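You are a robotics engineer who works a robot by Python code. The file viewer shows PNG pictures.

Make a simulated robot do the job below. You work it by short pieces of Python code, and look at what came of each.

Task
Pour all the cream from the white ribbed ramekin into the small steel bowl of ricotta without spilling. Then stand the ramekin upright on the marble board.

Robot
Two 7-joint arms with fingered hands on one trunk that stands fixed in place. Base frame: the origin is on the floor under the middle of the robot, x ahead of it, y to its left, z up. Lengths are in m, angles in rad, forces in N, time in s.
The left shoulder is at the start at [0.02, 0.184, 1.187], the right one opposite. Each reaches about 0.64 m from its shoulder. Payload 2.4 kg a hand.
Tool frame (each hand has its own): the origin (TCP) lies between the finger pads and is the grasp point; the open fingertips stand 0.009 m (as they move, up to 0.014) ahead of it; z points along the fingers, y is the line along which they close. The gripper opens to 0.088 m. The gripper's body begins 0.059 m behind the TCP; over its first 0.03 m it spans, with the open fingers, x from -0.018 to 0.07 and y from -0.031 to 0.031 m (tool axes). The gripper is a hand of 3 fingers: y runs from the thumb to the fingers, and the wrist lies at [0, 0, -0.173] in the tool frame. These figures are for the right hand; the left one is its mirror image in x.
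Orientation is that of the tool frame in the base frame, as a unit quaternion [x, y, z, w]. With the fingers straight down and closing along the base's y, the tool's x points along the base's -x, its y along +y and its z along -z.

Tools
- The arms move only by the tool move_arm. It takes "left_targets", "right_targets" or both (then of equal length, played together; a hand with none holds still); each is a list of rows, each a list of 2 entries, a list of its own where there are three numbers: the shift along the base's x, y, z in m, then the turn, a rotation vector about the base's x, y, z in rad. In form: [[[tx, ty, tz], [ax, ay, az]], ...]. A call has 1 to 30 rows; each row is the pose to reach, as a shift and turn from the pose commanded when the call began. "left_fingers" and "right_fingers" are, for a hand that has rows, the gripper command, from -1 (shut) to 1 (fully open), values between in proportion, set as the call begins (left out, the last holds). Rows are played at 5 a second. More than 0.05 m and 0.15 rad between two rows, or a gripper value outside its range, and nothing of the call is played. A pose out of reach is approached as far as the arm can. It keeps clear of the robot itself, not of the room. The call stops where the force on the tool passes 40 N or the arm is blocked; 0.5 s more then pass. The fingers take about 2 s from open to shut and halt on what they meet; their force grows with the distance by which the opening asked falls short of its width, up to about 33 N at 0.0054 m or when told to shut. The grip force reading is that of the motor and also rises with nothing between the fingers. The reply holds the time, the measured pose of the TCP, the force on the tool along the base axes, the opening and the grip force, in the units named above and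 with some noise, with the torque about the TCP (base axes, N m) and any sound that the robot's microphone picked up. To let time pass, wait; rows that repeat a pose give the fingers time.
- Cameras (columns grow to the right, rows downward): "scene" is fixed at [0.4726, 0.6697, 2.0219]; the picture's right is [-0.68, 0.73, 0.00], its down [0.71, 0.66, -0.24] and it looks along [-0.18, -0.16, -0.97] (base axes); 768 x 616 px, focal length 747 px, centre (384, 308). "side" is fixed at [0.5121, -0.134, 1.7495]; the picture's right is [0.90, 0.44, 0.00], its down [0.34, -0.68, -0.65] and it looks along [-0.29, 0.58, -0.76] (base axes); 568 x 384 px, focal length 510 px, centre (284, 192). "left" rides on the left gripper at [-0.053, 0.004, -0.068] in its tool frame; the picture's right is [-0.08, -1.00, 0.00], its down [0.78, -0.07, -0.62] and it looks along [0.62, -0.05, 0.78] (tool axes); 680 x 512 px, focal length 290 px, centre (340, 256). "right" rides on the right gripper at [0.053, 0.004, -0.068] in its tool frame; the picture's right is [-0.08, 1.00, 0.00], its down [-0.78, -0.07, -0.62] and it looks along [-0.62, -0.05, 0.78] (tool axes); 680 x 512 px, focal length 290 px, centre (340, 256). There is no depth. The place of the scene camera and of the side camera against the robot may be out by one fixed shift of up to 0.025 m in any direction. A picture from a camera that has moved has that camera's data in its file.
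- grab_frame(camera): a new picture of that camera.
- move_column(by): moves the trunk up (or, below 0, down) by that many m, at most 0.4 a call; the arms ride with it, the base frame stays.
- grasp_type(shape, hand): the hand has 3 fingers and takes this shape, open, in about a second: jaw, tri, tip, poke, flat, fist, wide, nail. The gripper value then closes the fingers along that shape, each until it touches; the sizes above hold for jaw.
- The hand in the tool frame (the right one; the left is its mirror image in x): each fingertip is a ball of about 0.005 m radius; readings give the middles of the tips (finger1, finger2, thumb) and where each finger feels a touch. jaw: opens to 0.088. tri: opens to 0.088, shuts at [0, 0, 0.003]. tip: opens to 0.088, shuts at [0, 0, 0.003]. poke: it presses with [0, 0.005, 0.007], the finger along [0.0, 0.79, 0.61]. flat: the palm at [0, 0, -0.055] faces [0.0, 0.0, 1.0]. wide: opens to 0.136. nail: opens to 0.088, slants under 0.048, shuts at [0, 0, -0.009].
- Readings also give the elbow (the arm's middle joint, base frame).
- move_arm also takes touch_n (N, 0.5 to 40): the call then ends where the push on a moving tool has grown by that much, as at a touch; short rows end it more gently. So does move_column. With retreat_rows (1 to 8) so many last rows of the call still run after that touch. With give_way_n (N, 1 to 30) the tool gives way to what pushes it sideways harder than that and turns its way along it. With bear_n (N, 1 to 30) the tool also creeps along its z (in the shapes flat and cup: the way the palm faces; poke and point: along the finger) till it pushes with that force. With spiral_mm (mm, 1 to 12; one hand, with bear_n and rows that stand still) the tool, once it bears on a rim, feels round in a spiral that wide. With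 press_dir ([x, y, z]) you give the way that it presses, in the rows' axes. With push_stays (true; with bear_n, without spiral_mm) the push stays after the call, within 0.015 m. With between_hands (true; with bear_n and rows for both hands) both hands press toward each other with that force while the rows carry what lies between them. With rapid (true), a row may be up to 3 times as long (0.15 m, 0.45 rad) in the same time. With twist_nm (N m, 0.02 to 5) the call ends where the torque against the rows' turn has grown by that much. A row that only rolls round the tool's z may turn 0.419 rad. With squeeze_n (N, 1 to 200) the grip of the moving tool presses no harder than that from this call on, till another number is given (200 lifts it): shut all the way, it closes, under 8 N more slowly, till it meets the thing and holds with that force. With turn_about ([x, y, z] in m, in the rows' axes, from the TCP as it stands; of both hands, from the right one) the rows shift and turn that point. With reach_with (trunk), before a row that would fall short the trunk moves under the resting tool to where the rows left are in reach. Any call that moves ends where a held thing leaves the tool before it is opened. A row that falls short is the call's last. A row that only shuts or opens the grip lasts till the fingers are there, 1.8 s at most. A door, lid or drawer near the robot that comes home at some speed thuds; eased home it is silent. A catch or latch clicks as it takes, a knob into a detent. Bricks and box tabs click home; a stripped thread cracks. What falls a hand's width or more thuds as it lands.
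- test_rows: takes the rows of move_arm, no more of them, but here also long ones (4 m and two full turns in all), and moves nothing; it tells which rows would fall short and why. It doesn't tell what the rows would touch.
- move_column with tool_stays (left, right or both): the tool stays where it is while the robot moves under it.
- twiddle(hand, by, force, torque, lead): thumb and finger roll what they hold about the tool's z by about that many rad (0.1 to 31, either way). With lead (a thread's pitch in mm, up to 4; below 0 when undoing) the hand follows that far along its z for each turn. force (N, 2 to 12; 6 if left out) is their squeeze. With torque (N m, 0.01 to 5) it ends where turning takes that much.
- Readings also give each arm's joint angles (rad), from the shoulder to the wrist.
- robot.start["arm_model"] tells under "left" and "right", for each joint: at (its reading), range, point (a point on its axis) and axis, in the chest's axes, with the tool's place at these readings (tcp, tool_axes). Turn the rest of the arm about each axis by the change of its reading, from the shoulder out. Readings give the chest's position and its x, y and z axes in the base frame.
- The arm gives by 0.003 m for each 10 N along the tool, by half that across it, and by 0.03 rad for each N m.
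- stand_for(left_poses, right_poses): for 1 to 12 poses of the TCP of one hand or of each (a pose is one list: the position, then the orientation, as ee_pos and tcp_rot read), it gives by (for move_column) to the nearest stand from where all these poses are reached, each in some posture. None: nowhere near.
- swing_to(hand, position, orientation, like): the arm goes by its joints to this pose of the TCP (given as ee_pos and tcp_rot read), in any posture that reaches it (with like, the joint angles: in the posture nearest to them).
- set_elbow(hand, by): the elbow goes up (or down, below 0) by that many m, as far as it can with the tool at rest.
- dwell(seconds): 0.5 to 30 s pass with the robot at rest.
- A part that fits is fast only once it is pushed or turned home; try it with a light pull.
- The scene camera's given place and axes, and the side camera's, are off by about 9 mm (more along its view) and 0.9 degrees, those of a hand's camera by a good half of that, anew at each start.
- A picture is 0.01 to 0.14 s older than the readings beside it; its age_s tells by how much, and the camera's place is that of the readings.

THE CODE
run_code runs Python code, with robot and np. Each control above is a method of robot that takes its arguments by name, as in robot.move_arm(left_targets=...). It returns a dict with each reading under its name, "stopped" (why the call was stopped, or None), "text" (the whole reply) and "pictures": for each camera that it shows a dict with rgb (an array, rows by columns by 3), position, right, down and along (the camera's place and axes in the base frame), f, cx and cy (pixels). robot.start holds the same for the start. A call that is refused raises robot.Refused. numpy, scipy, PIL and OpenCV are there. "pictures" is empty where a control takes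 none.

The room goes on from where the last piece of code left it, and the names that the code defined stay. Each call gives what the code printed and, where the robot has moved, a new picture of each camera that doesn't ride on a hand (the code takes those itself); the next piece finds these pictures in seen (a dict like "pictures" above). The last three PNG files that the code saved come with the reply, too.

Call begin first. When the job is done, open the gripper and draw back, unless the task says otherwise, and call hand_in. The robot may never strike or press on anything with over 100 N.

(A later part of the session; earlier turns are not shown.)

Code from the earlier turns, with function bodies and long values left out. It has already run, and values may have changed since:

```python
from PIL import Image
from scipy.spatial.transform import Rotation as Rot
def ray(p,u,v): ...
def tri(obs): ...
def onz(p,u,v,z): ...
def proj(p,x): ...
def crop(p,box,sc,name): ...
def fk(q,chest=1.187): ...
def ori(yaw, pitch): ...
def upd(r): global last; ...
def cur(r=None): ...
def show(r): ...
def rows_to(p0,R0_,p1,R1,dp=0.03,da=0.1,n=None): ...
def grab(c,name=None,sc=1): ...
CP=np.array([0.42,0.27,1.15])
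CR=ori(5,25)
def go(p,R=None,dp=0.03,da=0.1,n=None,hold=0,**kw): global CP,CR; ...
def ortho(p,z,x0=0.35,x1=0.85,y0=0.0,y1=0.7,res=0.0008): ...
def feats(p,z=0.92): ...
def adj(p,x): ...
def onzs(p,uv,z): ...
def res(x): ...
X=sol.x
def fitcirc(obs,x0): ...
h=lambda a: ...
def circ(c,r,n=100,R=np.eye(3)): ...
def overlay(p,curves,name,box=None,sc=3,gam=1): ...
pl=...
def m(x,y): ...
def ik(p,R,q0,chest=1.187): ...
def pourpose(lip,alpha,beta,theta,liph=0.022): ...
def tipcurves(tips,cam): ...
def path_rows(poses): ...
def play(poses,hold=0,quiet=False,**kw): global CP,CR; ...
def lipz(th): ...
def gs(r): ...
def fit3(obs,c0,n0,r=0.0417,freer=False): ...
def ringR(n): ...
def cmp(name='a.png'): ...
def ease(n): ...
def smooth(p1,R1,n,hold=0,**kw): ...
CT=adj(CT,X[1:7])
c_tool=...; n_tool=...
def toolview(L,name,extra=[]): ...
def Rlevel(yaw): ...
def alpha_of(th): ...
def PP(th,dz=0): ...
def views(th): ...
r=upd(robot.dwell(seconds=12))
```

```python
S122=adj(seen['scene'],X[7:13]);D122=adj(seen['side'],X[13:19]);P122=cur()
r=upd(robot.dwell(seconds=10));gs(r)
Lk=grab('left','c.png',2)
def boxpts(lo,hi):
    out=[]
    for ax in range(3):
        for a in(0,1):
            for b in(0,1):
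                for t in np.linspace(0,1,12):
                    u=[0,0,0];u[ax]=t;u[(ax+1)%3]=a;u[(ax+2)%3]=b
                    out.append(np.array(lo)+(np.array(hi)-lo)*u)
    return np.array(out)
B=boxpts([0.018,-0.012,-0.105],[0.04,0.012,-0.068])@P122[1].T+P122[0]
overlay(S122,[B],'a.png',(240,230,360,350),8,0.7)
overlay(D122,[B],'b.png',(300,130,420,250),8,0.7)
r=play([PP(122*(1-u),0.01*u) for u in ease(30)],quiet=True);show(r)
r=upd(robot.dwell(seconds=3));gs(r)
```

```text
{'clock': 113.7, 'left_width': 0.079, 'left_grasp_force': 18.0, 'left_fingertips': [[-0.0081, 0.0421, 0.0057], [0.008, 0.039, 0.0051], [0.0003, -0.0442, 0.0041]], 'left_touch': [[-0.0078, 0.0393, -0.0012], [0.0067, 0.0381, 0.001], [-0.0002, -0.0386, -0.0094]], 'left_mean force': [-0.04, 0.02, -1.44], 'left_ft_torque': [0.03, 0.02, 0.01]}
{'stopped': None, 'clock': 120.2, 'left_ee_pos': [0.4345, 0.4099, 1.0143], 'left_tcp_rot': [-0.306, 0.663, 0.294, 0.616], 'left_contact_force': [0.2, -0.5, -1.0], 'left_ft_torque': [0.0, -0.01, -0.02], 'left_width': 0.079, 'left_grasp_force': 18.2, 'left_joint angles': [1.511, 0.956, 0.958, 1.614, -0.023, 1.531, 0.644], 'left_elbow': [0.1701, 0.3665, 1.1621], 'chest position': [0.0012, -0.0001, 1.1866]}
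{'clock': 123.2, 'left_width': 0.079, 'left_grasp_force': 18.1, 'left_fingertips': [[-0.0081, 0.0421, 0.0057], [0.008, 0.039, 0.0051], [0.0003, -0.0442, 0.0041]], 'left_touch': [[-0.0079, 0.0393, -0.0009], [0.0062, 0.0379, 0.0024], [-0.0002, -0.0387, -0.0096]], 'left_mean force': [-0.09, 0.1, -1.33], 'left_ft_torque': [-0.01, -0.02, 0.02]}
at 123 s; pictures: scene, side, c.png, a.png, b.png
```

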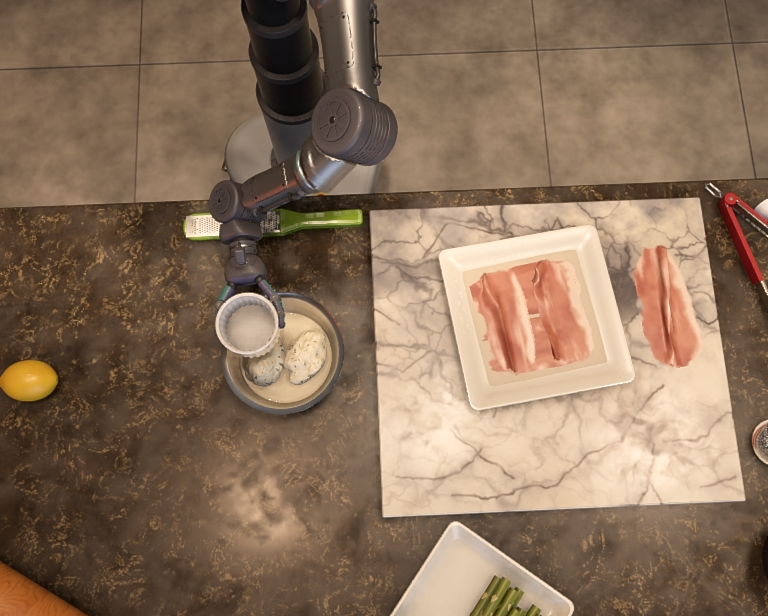

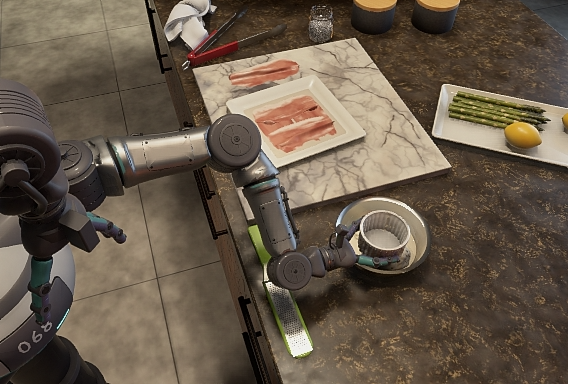

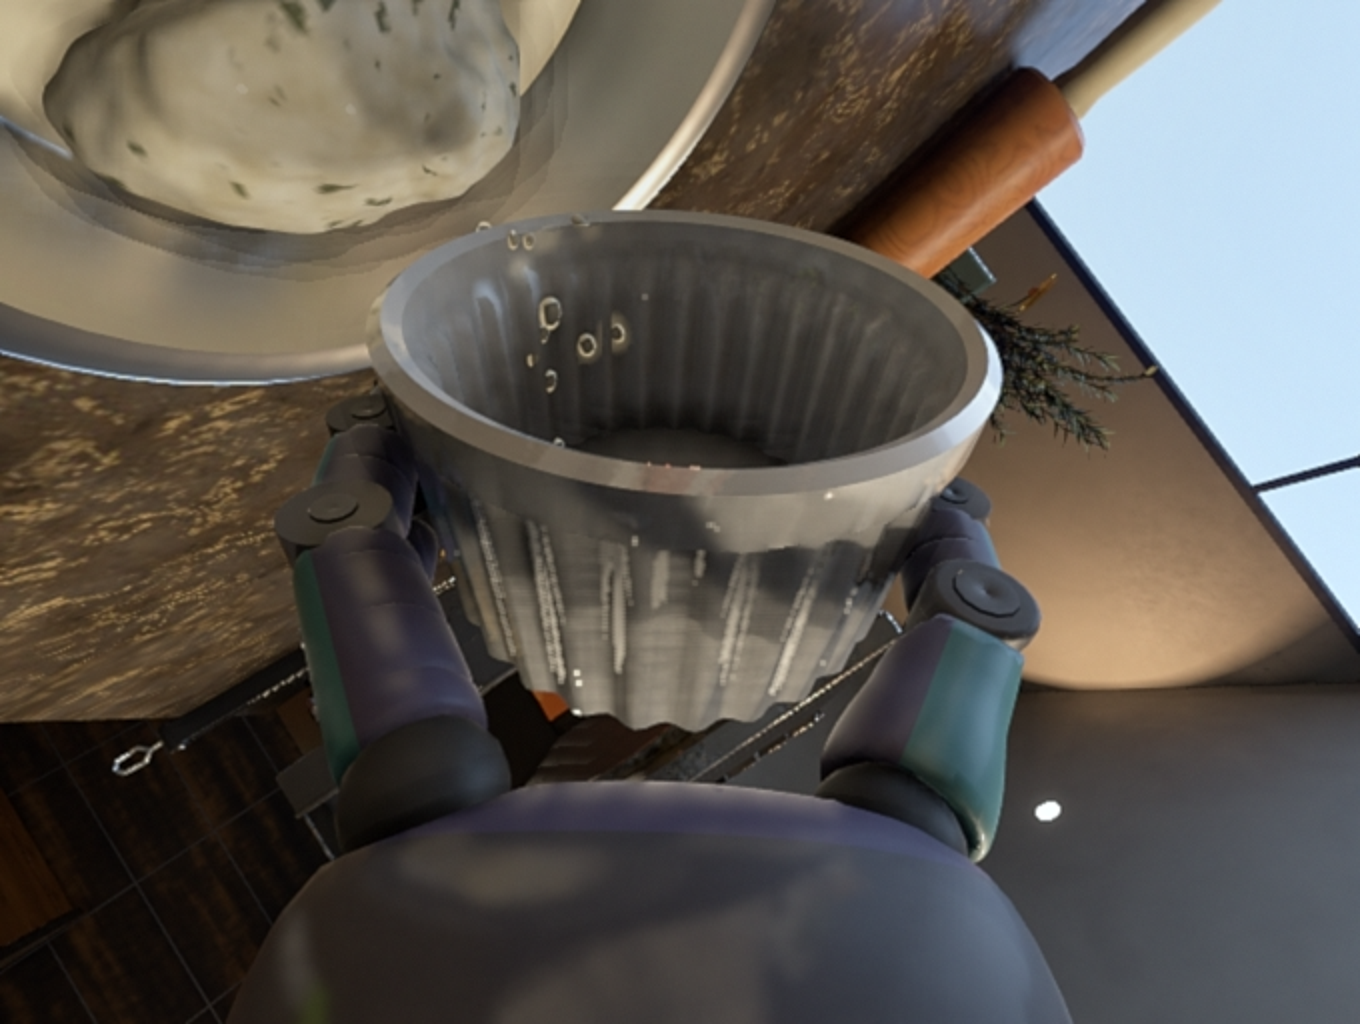

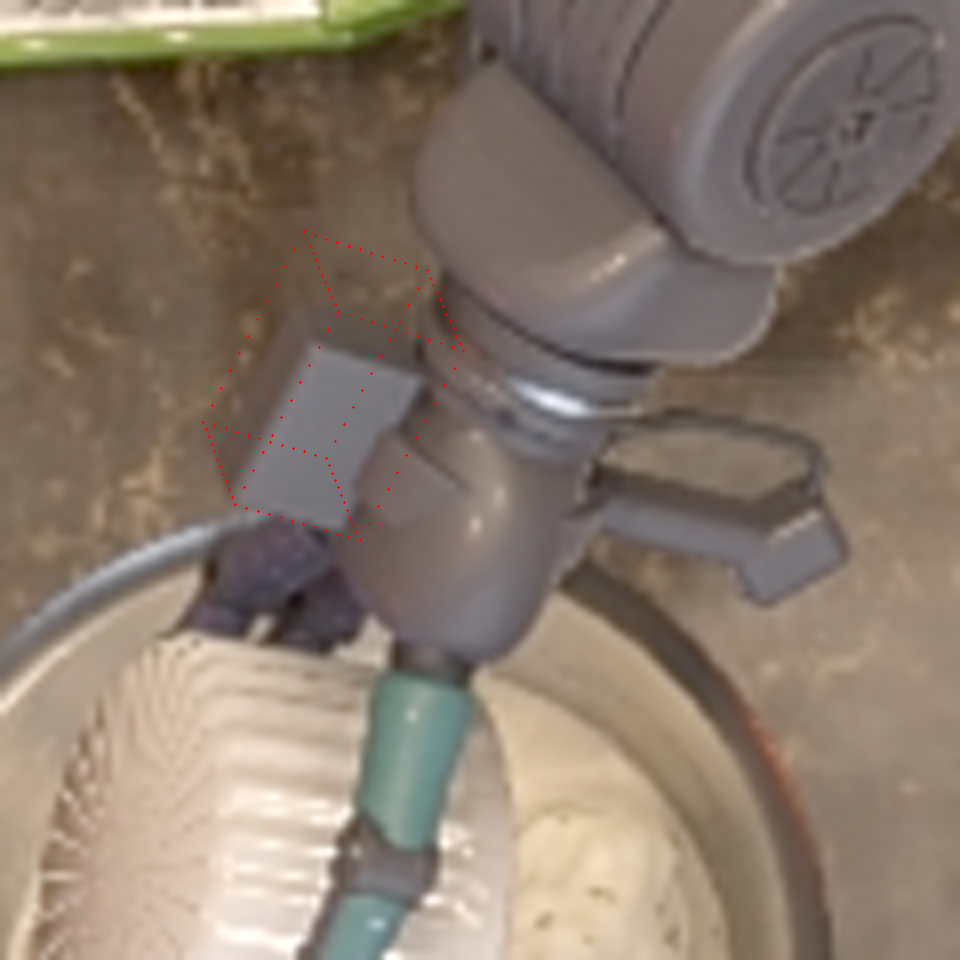

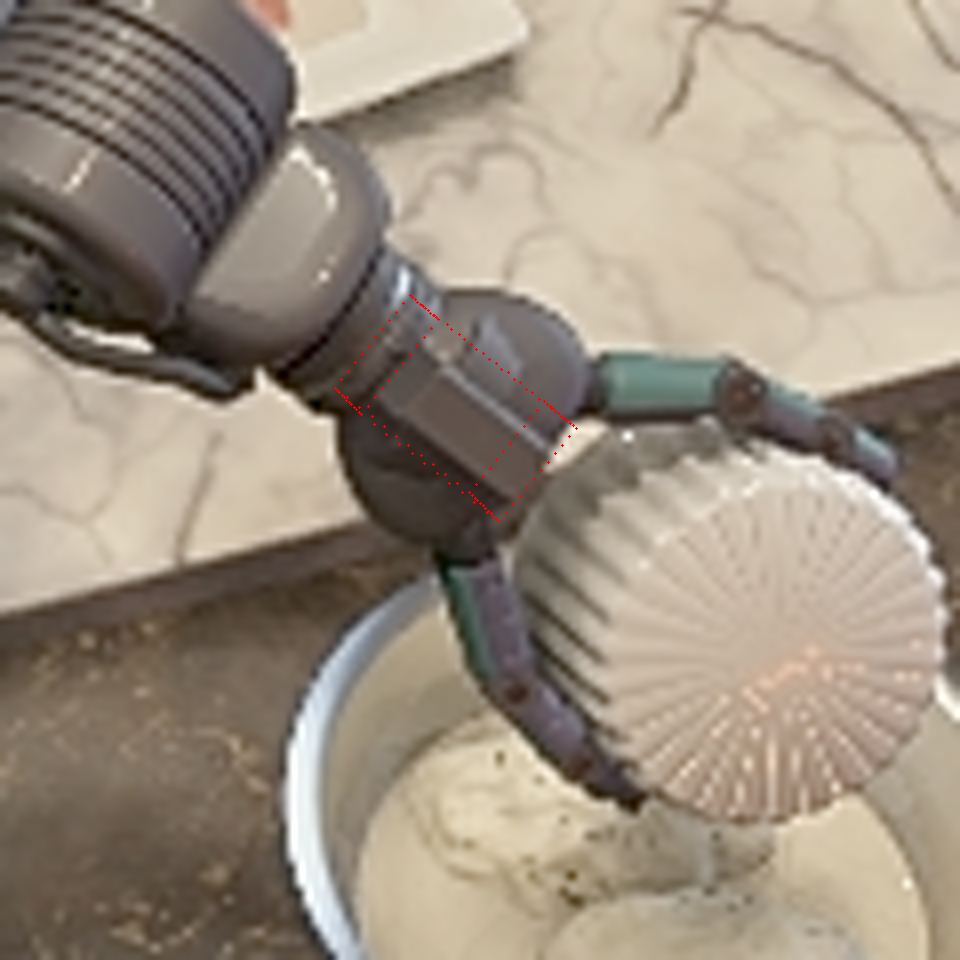

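```python
smooth([CP[0],CP[1],1.06],CR,8,quiet=True)
RP=Rot.from_rotvec(np.radians(13)*ori(50,0)[:,1]).as_matrix()@Rlevel(50)
PL=np.array([0.352,0.648])
r=smooth([PL[0]-0.005,PL[1]-0.005,1.03],RP,22,hold=1)
print(robot.test_rows(left_targets=rows_to(CP,CR,[PL[0],PL[1],0.95],RP,0.01))['text'])
Lp=adj(grab('left'),X[1:7]);Sp=adj(grab('scene'),X[7:13])
edge=np.linspace([0.18,0.3966,0.931],[0.5035,0.7188,0.931],80);pe=np.linspace(pl[0][0],pl[1][0],60)
overlay(Lp,[edge,pe,circ([*PL,0.931],0.038,60)],'a.png',None,2)
overlay(Sp,[edge,pe,circ([*PL,0.931],0.038,60)],'b.png',(320,230,560,470),4)
```

```text
{'stopped': None, 'clock': 130.1, 'left_ee_pos': [0.3482, 0.6437, 1.0302], 'left_tcp_rot': [-0.332, 0.731, 0.257, 0.538], 'left_contact_force': [0.9, -0.9, -1.6], 'left_ft_torque': [-0.02, 0.02, 0.02], 'left_width': 0.079, 'left_grasp_force': 18.1, 'left_joint angles': [1.756, 1.473, 0.846, 1.166, -0.04, 0.494, 0.463], 'left_elbow': [0.0652, 0.4225, 1.1774], 'chest position': [0.0012, 0.0001, 1.1866]}
every row is in reach
left fingertips at the last pose, as now bent (base frame): [[0.325, 0.681, 0.957], [0.324, 0.676, 0.942], [0.388, 0.623, 0.948]]
at 130 s; pictures: scene, side, a.png, b.png
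```

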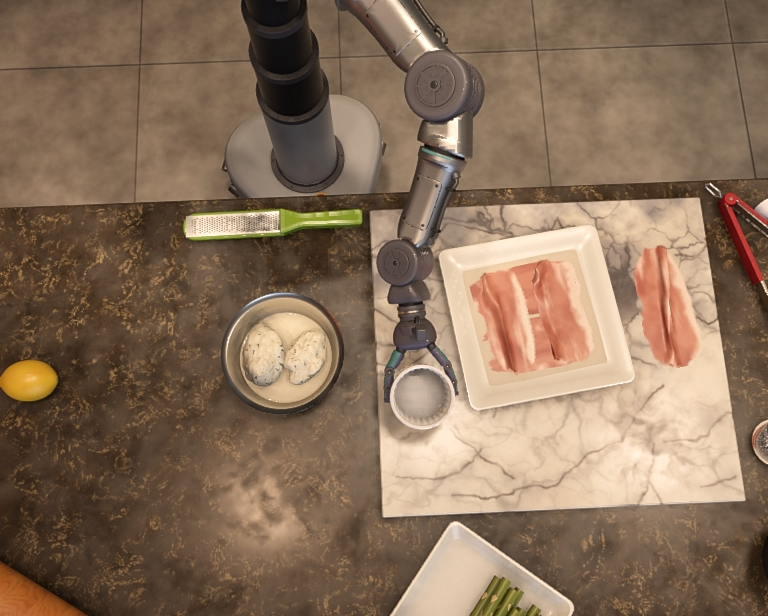

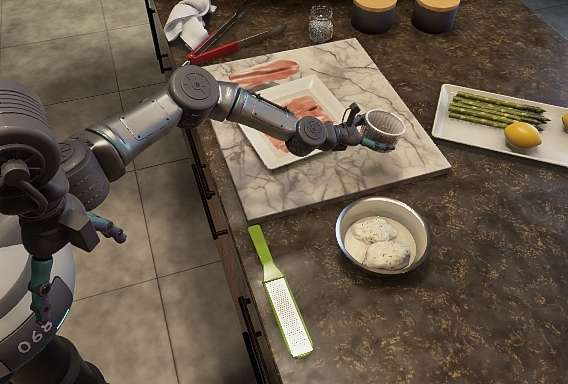

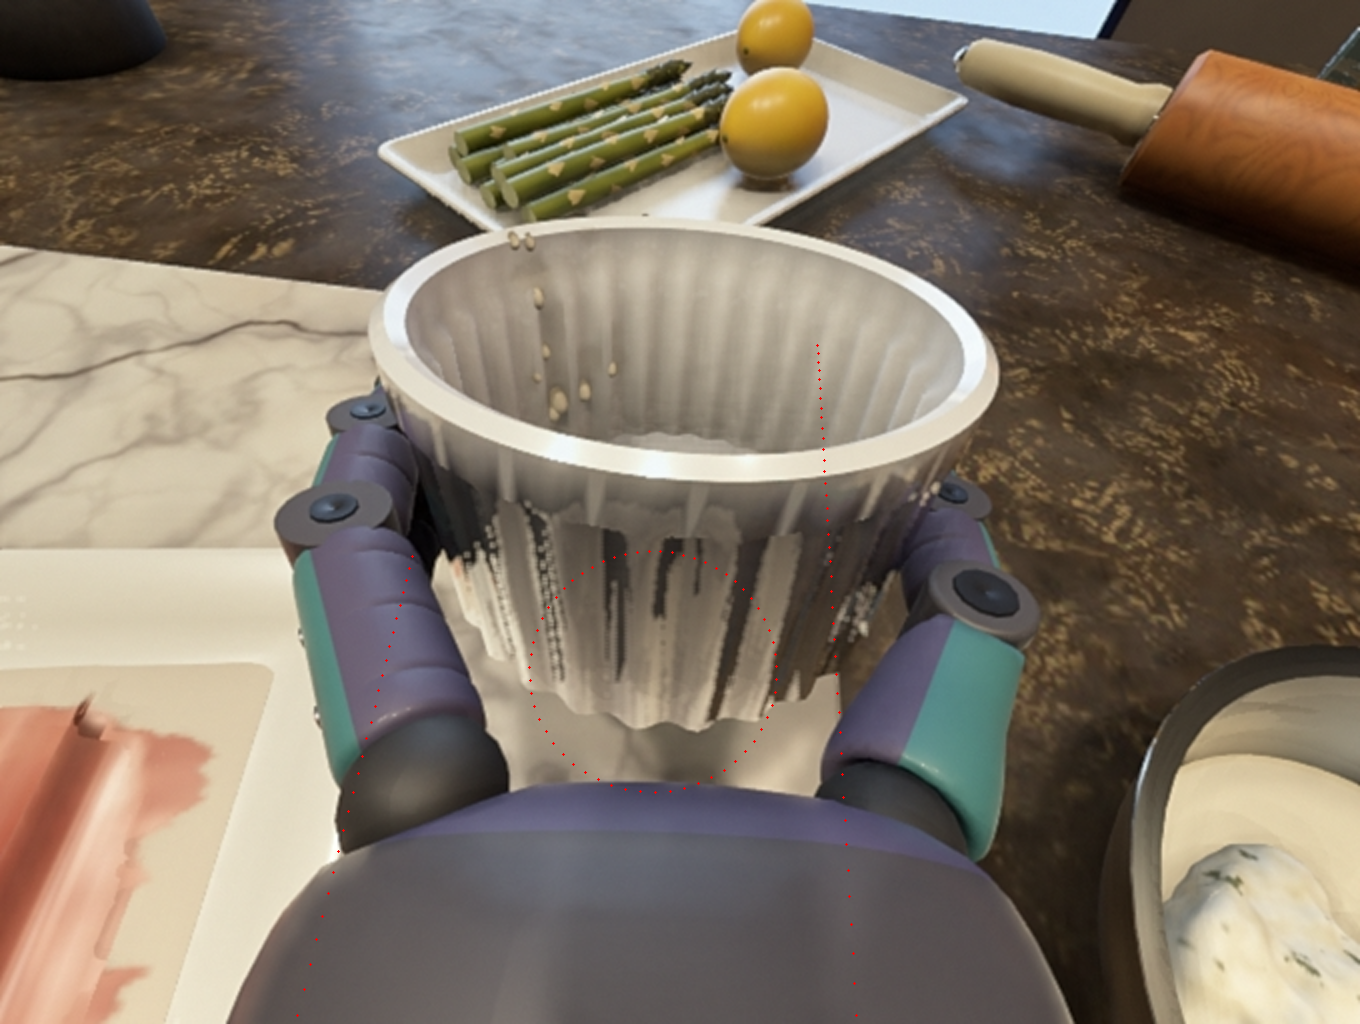

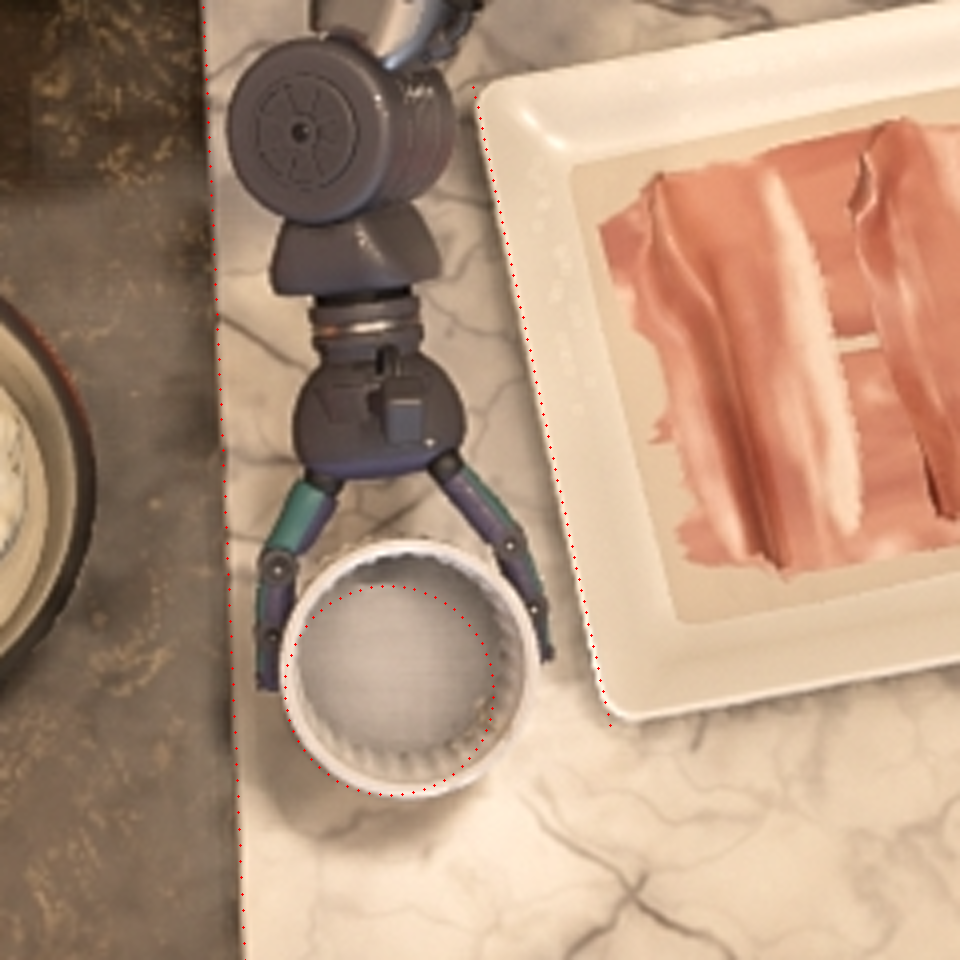

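```python
r=smooth([PL[0],PL[1],0.978],RP,12,hold=1)
r=go([PL[0],PL[1],0.957],RP,n=16,touch_n=2.0);print(r['text'][:600]);gs(r)
def pviews():
    toolview(grab('left'),'a.png')
    a=Image.fromarray(grab('scene')['rgb']).crop((335,290,505,460)).resize((680,680),Image.BICUBIC)
    b=Image.fromarray(grab('side')['rgb']).crop((290,85,426,221)).resize((680,680),Image.BICUBIC)
    Image.fromarray(np.hstack([a,b])).save('b.png')
r=upd(robot.dwell(seconds=1));gs(r)
pviews()
```

```text
{'stopped': None, 'clock': 132.7, 'left_ee_pos': [0.3527, 0.6488, 0.9785], 'left_tcp_rot': [-0.331, 0.732, 0.256, 0.538], 'left_contact_force': [-0.3, 0.0, -1.0], 'left_ft_torque': [0.03, 0.0, -0.02], 'left_width': 0.079, 'left_grasp_force': 18.4, 'left_joint angles': [1.428, 1.281, 0.841, 0.922, -0.286, 0.475, 1.004], 'left_elbow': [0.1022, 0.4071, 1.156], 'chest position': [0.0012, 0.0001, 1.1866]}
{'stopped': "stopped in row 12 (left hand): the force on the tool changed by as much as was asked; the commanded pose now lies on the row's line, as far along as the tool got", 'clock': 135.7, 'left_ee_pos': [0.3518, 0.6477, 0.9647], 'left_tcp_rot': [-0.332, 0.731, 0.256, 0.539], 'left_contact_force': [-0.1, 0.7, 0.0], 'left_ft_torque': [0.02, 0.02, -0.01], 'left_width': 0.0793, 'left_grasp_force': 18.2, 'left_joint angles': [1.337, 1.232, 0.852, 0.852, -0.333, 0.478, 1.119], 'left_elbow': [0.1098, 0.4022, 1.1487], 'chest position': [0.0011, 0.0, 1.1866]}
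clock: 135.7
left_ee_pos: [0.3518, 0.6477, 0.9647]
left_tcp_rot: [-0.332, 0.731, 0.256, 0.539]
left_contact_force: [-0.1, 0.7, 0.0]
left_ft_torque: [0.02, 0.02, -0.01]
left_width: 0.0793
left_grasp_force: 18.2
left_shape: wide
left_fingertips: [[-0.0081, 0.0421, 0.0057], [0.008, 0.039, 0.0051], [0.0003, -0.0442, 0.0041]]
left_touch: [[-0.0088, 0.0398, -0.0024], [0.0066, 0.0382, 0.0021], [-0.0004, -0.0391, -0.0099]]
left_joint angles: [1.337, 1.232, 0.852, 0.852, -0.333, 0.478, 1.119]
left_elbow: [0.1098, 0.4022, 1.1487]
right_ee_pos: [0.2248, 0.0242, 1.3191]
right_tcp_rot: [0.0, 1.0, -0.001, 0
{'clock': 135.7, 'left_width': 0.0793, 'left_grasp_force': 18.2, 'left_fingertips': [[-0.0081, 0.0421, 0.0057], [0.008, 0.039, 0.0051], [0.0003, -0.0442, 0.0041]], 'left_touch': [[-0.0088, 0.0398, -0.0024], [0.0066, 0.0382, 0.0021], [-0.0004, -0.0391, -0.0099]], 'left_mean force': None, 'left_ft_torque': [0.02, 0.02, -0.01]}
{'clock': 136.7, 'left_width': 0.0793, 'left_grasp_force': 18.6, 'left_fingertips': [[-0.0081, 0.0421, 0.0057], [0.008, 0.039, 0.0051], [0.0003, -0.0442, 0.0041]], 'left_touch': [[-0.0081, 0.0389, -0.0015], [0.0064, 0.0377, 0.002], [0.0005, -0.039, -0.01]], 'left_mean force': [-0.29, 0.22, 0.22], 'left_ft_torque': [0.01, -0.02, 0.0]}
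at 137 s; pictures: scene, side, a.png, b.png
```

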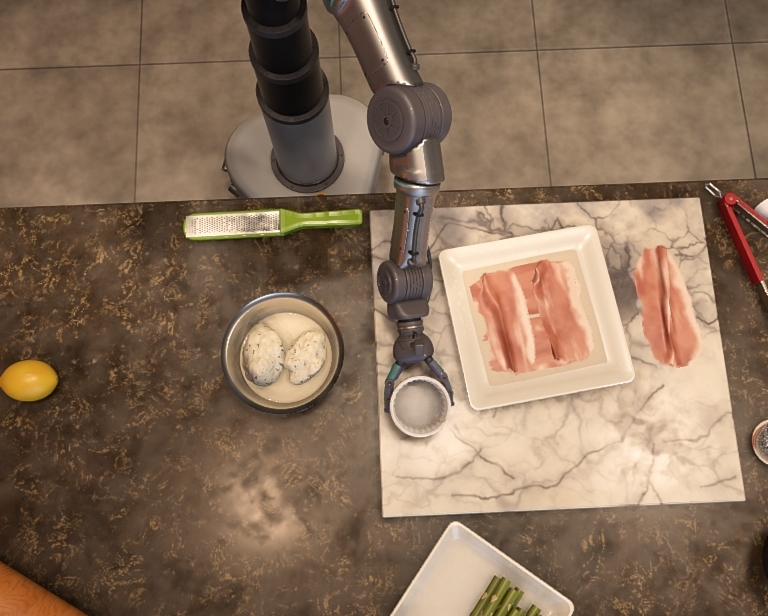

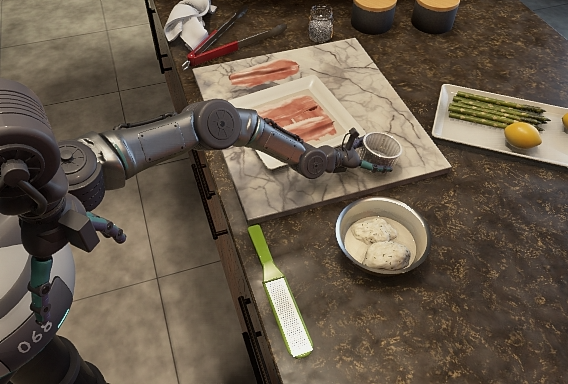

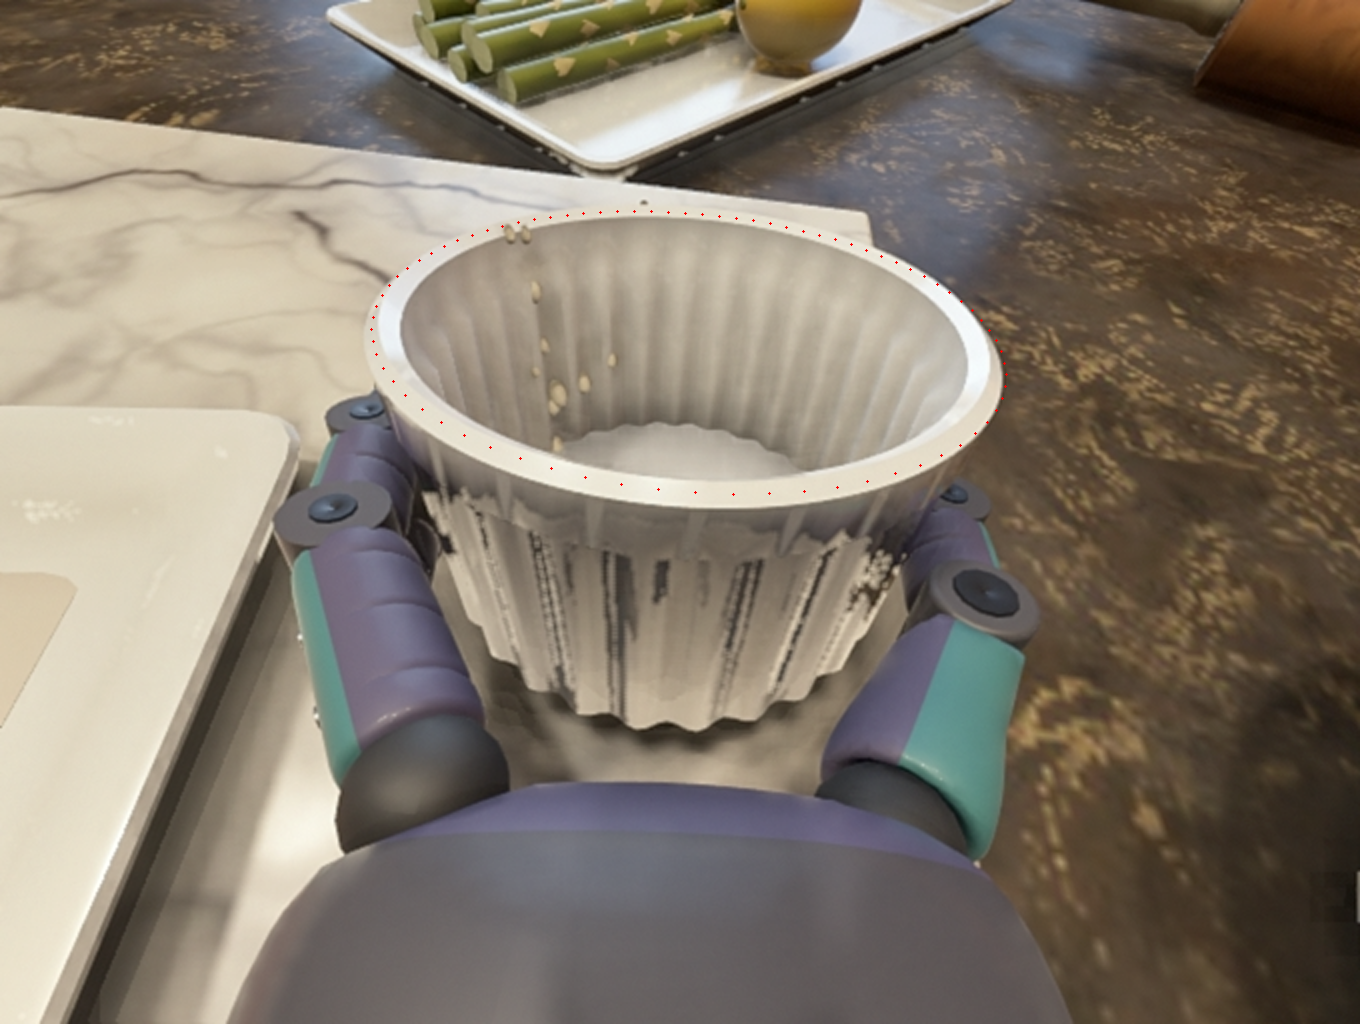

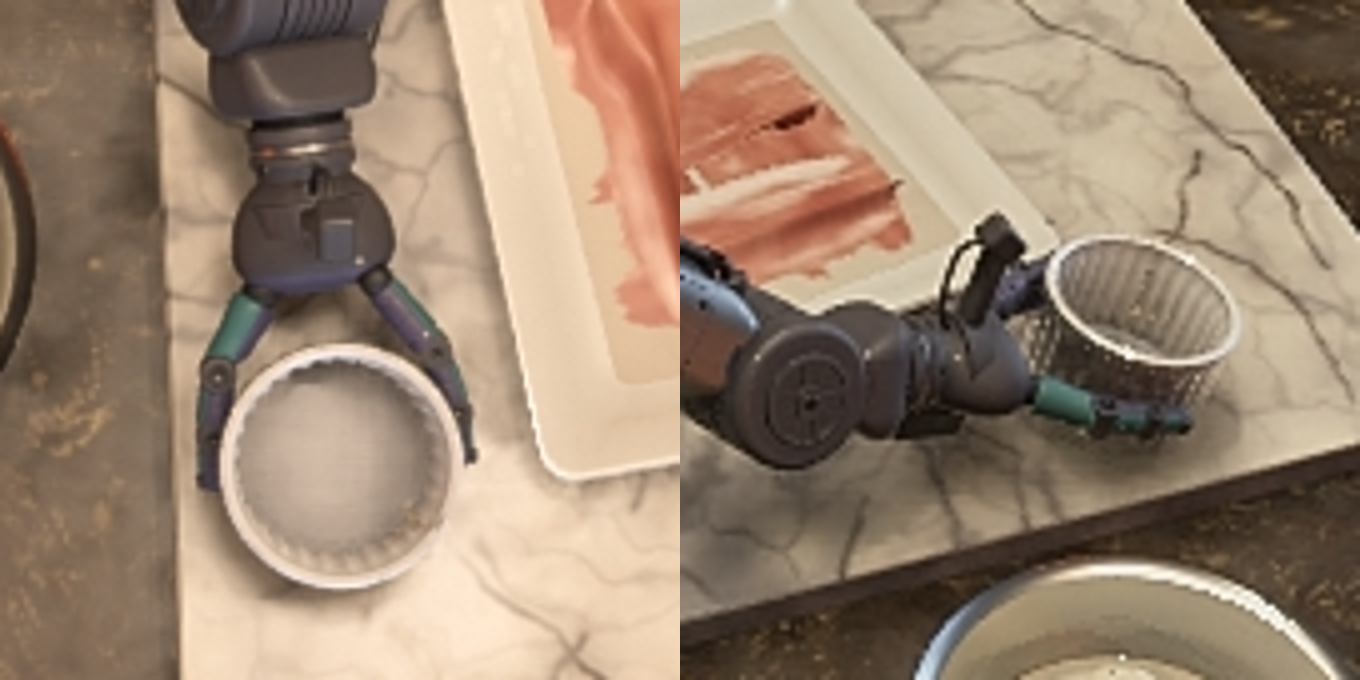

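```python
hd=np.array([np.cos(np.radians(50)),np.sin(np.radians(50)),0])
r=go(CP,RP,hold=2,left_fingers=-1,squeeze_n=7)
r=go(CP-0.005*hd+[0,0,-0.009],RP,n=14,touch_n=4.0);gs(r)
r=upd(robot.dwell(seconds=1));gs(r)
pviews()
```

```text
{'stopped': None, 'clock': 137.8, 'left_ee_pos': [0.3515, 0.6475, 0.9647], 'left_tcp_rot': [-0.335, 0.729, 0.259, 0.537], 'left_contact_force': [-0.1, -0.5, -1.5], 'left_ft_torque': [0.01, -0.06, 0.02], 'left_width': 0.0813, 'left_grasp_force': 7.7, 'left_joint angles': [1.344, 1.232, 0.846, 0.859, -0.309, 0.487, 1.1], 'left_elbow': [0.1127, 0.4031, 1.15], 'chest position': [0.0011, 0.0, 1.1866]}
{'stopped': None, 'clock': 141.0, 'left_ee_pos': [0.3507, 0.644, 0.9563], 'left_tcp_rot': [-0.334, 0.73, 0.258, 0.537], 'left_contact_force': [0.6, 0.9, 0.1], 'left_ft_torque': [0.06, 0.04, -0.05], 'left_width': 0.081, 'left_grasp_force': 6.9, 'left_joint angles': [1.318, 1.227, 0.846, 0.874, -0.318, 0.52, 1.124], 'left_elbow': [0.1148, 0.4024, 1.1457], 'chest position': [0.0012, -0.0001, 1.1866]}
{'clock': 141.0, 'left_width': 0.081, 'left_grasp_force': 6.9, 'left_fingertips': [[-0.0087, 0.0425, 0.0058], [0.0084, 0.0382, 0.0057], [0.0, -0.0468, 0.0032]], 'left_touch': [[-0.0074, 0.038, -0.0045], [0.007, 0.0375, 0.0016], [0.0001, -0.0406, -0.0098]], 'left_mean force': None, 'left_ft_torque': [0.06, 0.04, -0.05]}
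{'clock': 142.0, 'left_width': 0.081, 'left_grasp_force': 7.1, 'left_fingertips': [[-0.0087, 0.0425, 0.0058], [0.0084, 0.0382, 0.0057], [0.0, -0.0468, 0.0032]], 'left_touch': [[-0.0078, 0.0385, -0.0045], [0.0077, 0.0367, 0.0019], [-0.0002, -0.0403, -0.0091]], 'left_mean force': [0.51, 0.27, 1.15], 'left_ft_torque': [0.11, 0.03, -0.03]}
at 142 s; pictures: scene, side, a.png, b.png
```

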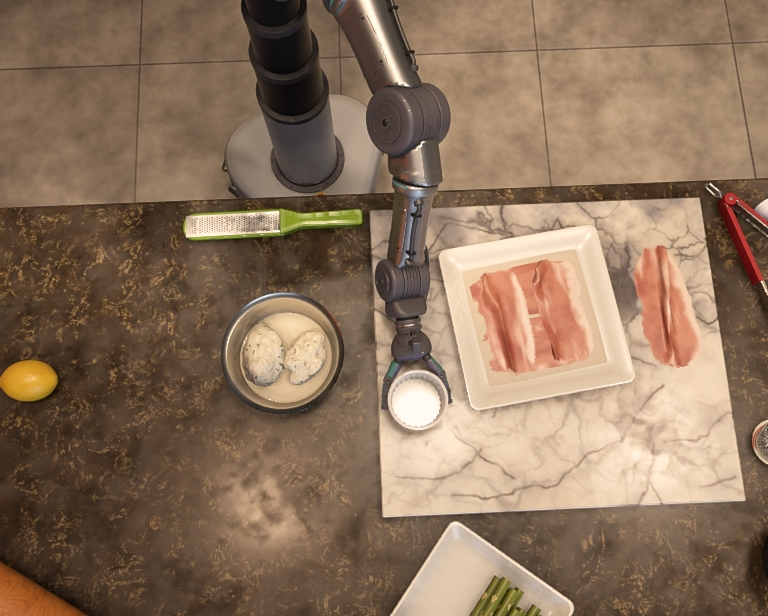

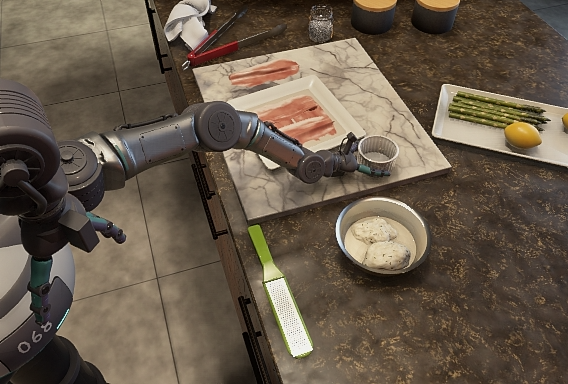

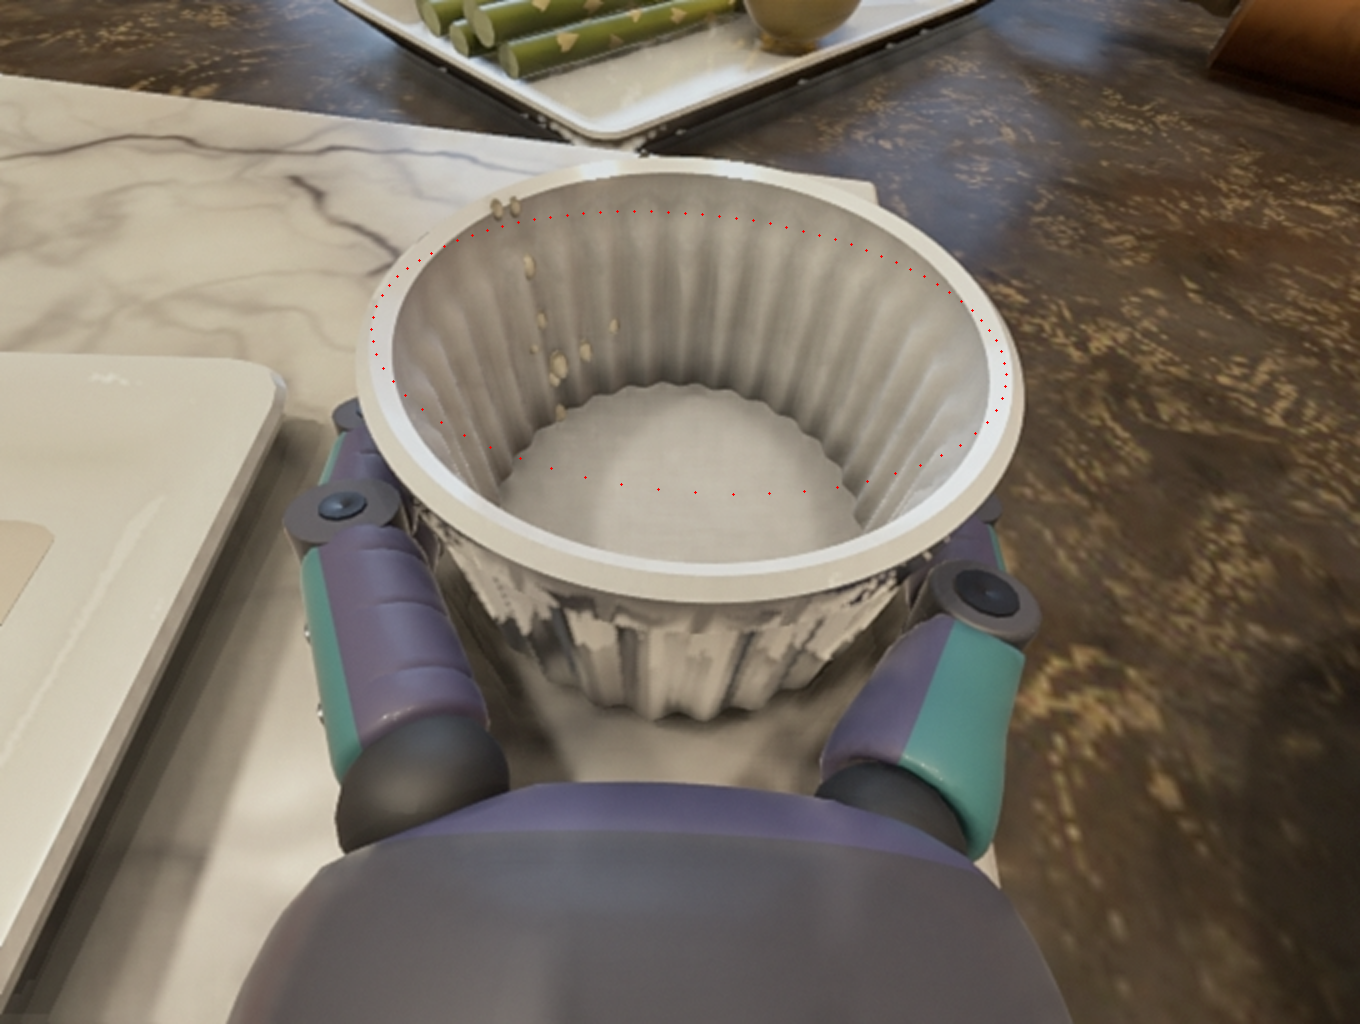

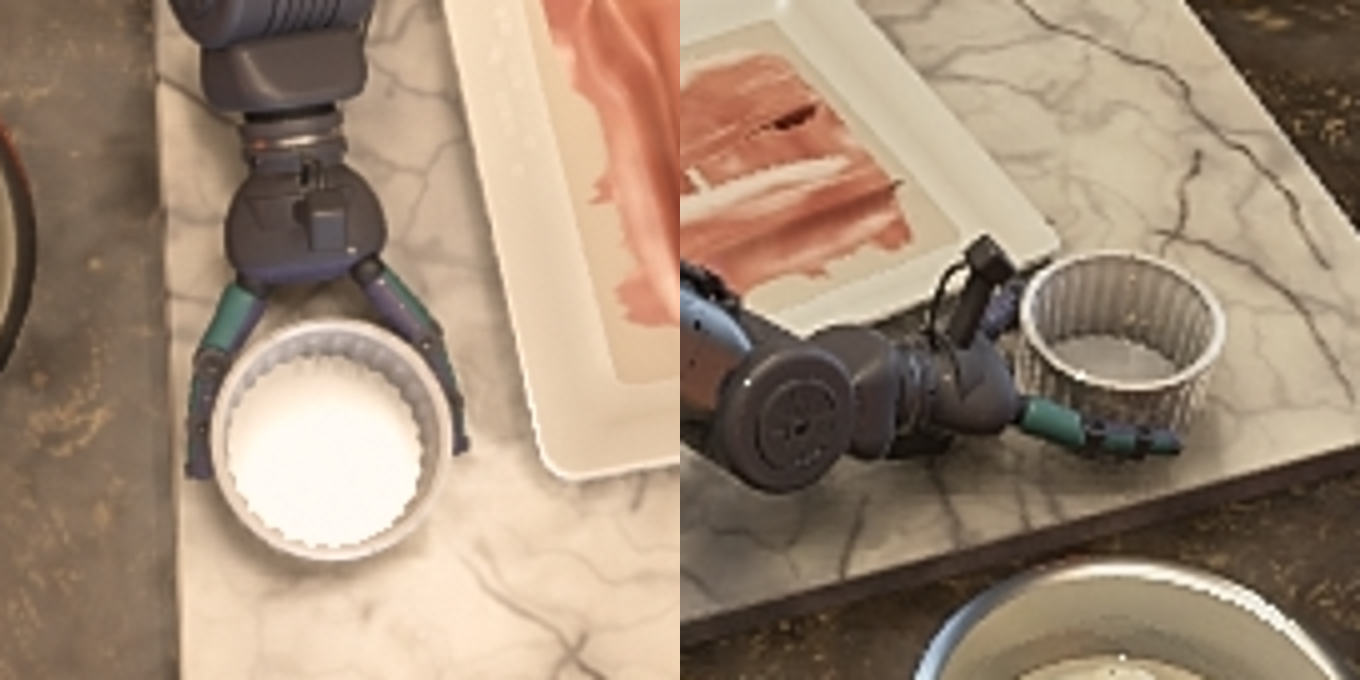

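```python
c2,n2,e=fit3([(CT,h([(355,365),(1024,395),(670,155),(715,602),(480,552),(930,550),(450,221),(900,213)]))],c_tool,n_tool)
p,R=cur();print(p+R@c2,R@n2,np.degrees(np.arccos((R@n2)[2])),e)
r=go(CP,RP,hold=3,left_fingers=0.32);gs(r)
r=go(CP,RP,hold=3,left_fingers=0.5);gs(r)
pviews()
```

```text
[0.3537 0.6477 0.9848] [-0.0333  0.0166  0.9993] 2.1336012016439665 2.082030598373138
{'stopped': None, 'clock': 143.7, 'left_ee_pos': [0.349, 0.6455, 0.9542], 'left_tcp_rot': [-0.335, 0.73, 0.258, 0.537], 'left_contact_force': [-0.3, 0.0, -0.8], 'left_ft_torque': [0.0, 0.02, 0.0], 'left_width': 0.0864, 'left_grasp_force': 0.1, 'left_joint angles': [1.311, 1.222, 0.846, 0.864, -0.319, 0.515, 1.134], 'left_elbow': [0.1122, 0.4002, 1.1418], 'chest position': [0.0011, -0.0001, 1.1866]}
{'clock': 143.7, 'left_width': 0.0864, 'left_grasp_force': 0.1, 'left_fingertips': [[-0.0076, 0.05, 0.0034], [0.0082, 0.0486, 0.0029], [-0.0002, -0.0502, 0.0021]], 'left_touch': None, 'left_mean force': [0.21, -0.15, 0.13], 'left_ft_torque': [0.0, 0.02, 0.0]}
{'stopped': None, 'clock': 145.3, 'left_ee_pos': [0.349, 0.6454, 0.9542], 'left_tcp_rot': [-0.335, 0.729, 0.259, 0.537], 'left_contact_force': [0.2, -0.7, -0.1], 'left_ft_torque': [-0.02, 0.04, 0.0], 'left_width': 0.102, 'left_grasp_force': 0.0, 'left_joint angles': [1.311, 1.222, 0.846, 0.864, -0.319, 0.515, 1.134], 'left_elbow': [0.1122, 0.4002, 1.1418], 'chest position': [0.0011, -0.0001, 1.1866]}
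{'clock': 145.3, 'left_width': 0.102, 'left_grasp_force': 0.0, 'left_fingertips': [[-0.0074, 0.0564, -0.0001], [0.0076, 0.056, -0.0006], [-0.0003, -0.0567, -0.0012]], 'left_touch': None, 'left_mean force': [0.14, -0.05, -0.01], 'left_ft_torque': [-0.02, 0.04, 0.0]}
at 145 s; pictures: scene, side, a.png, b.png
```

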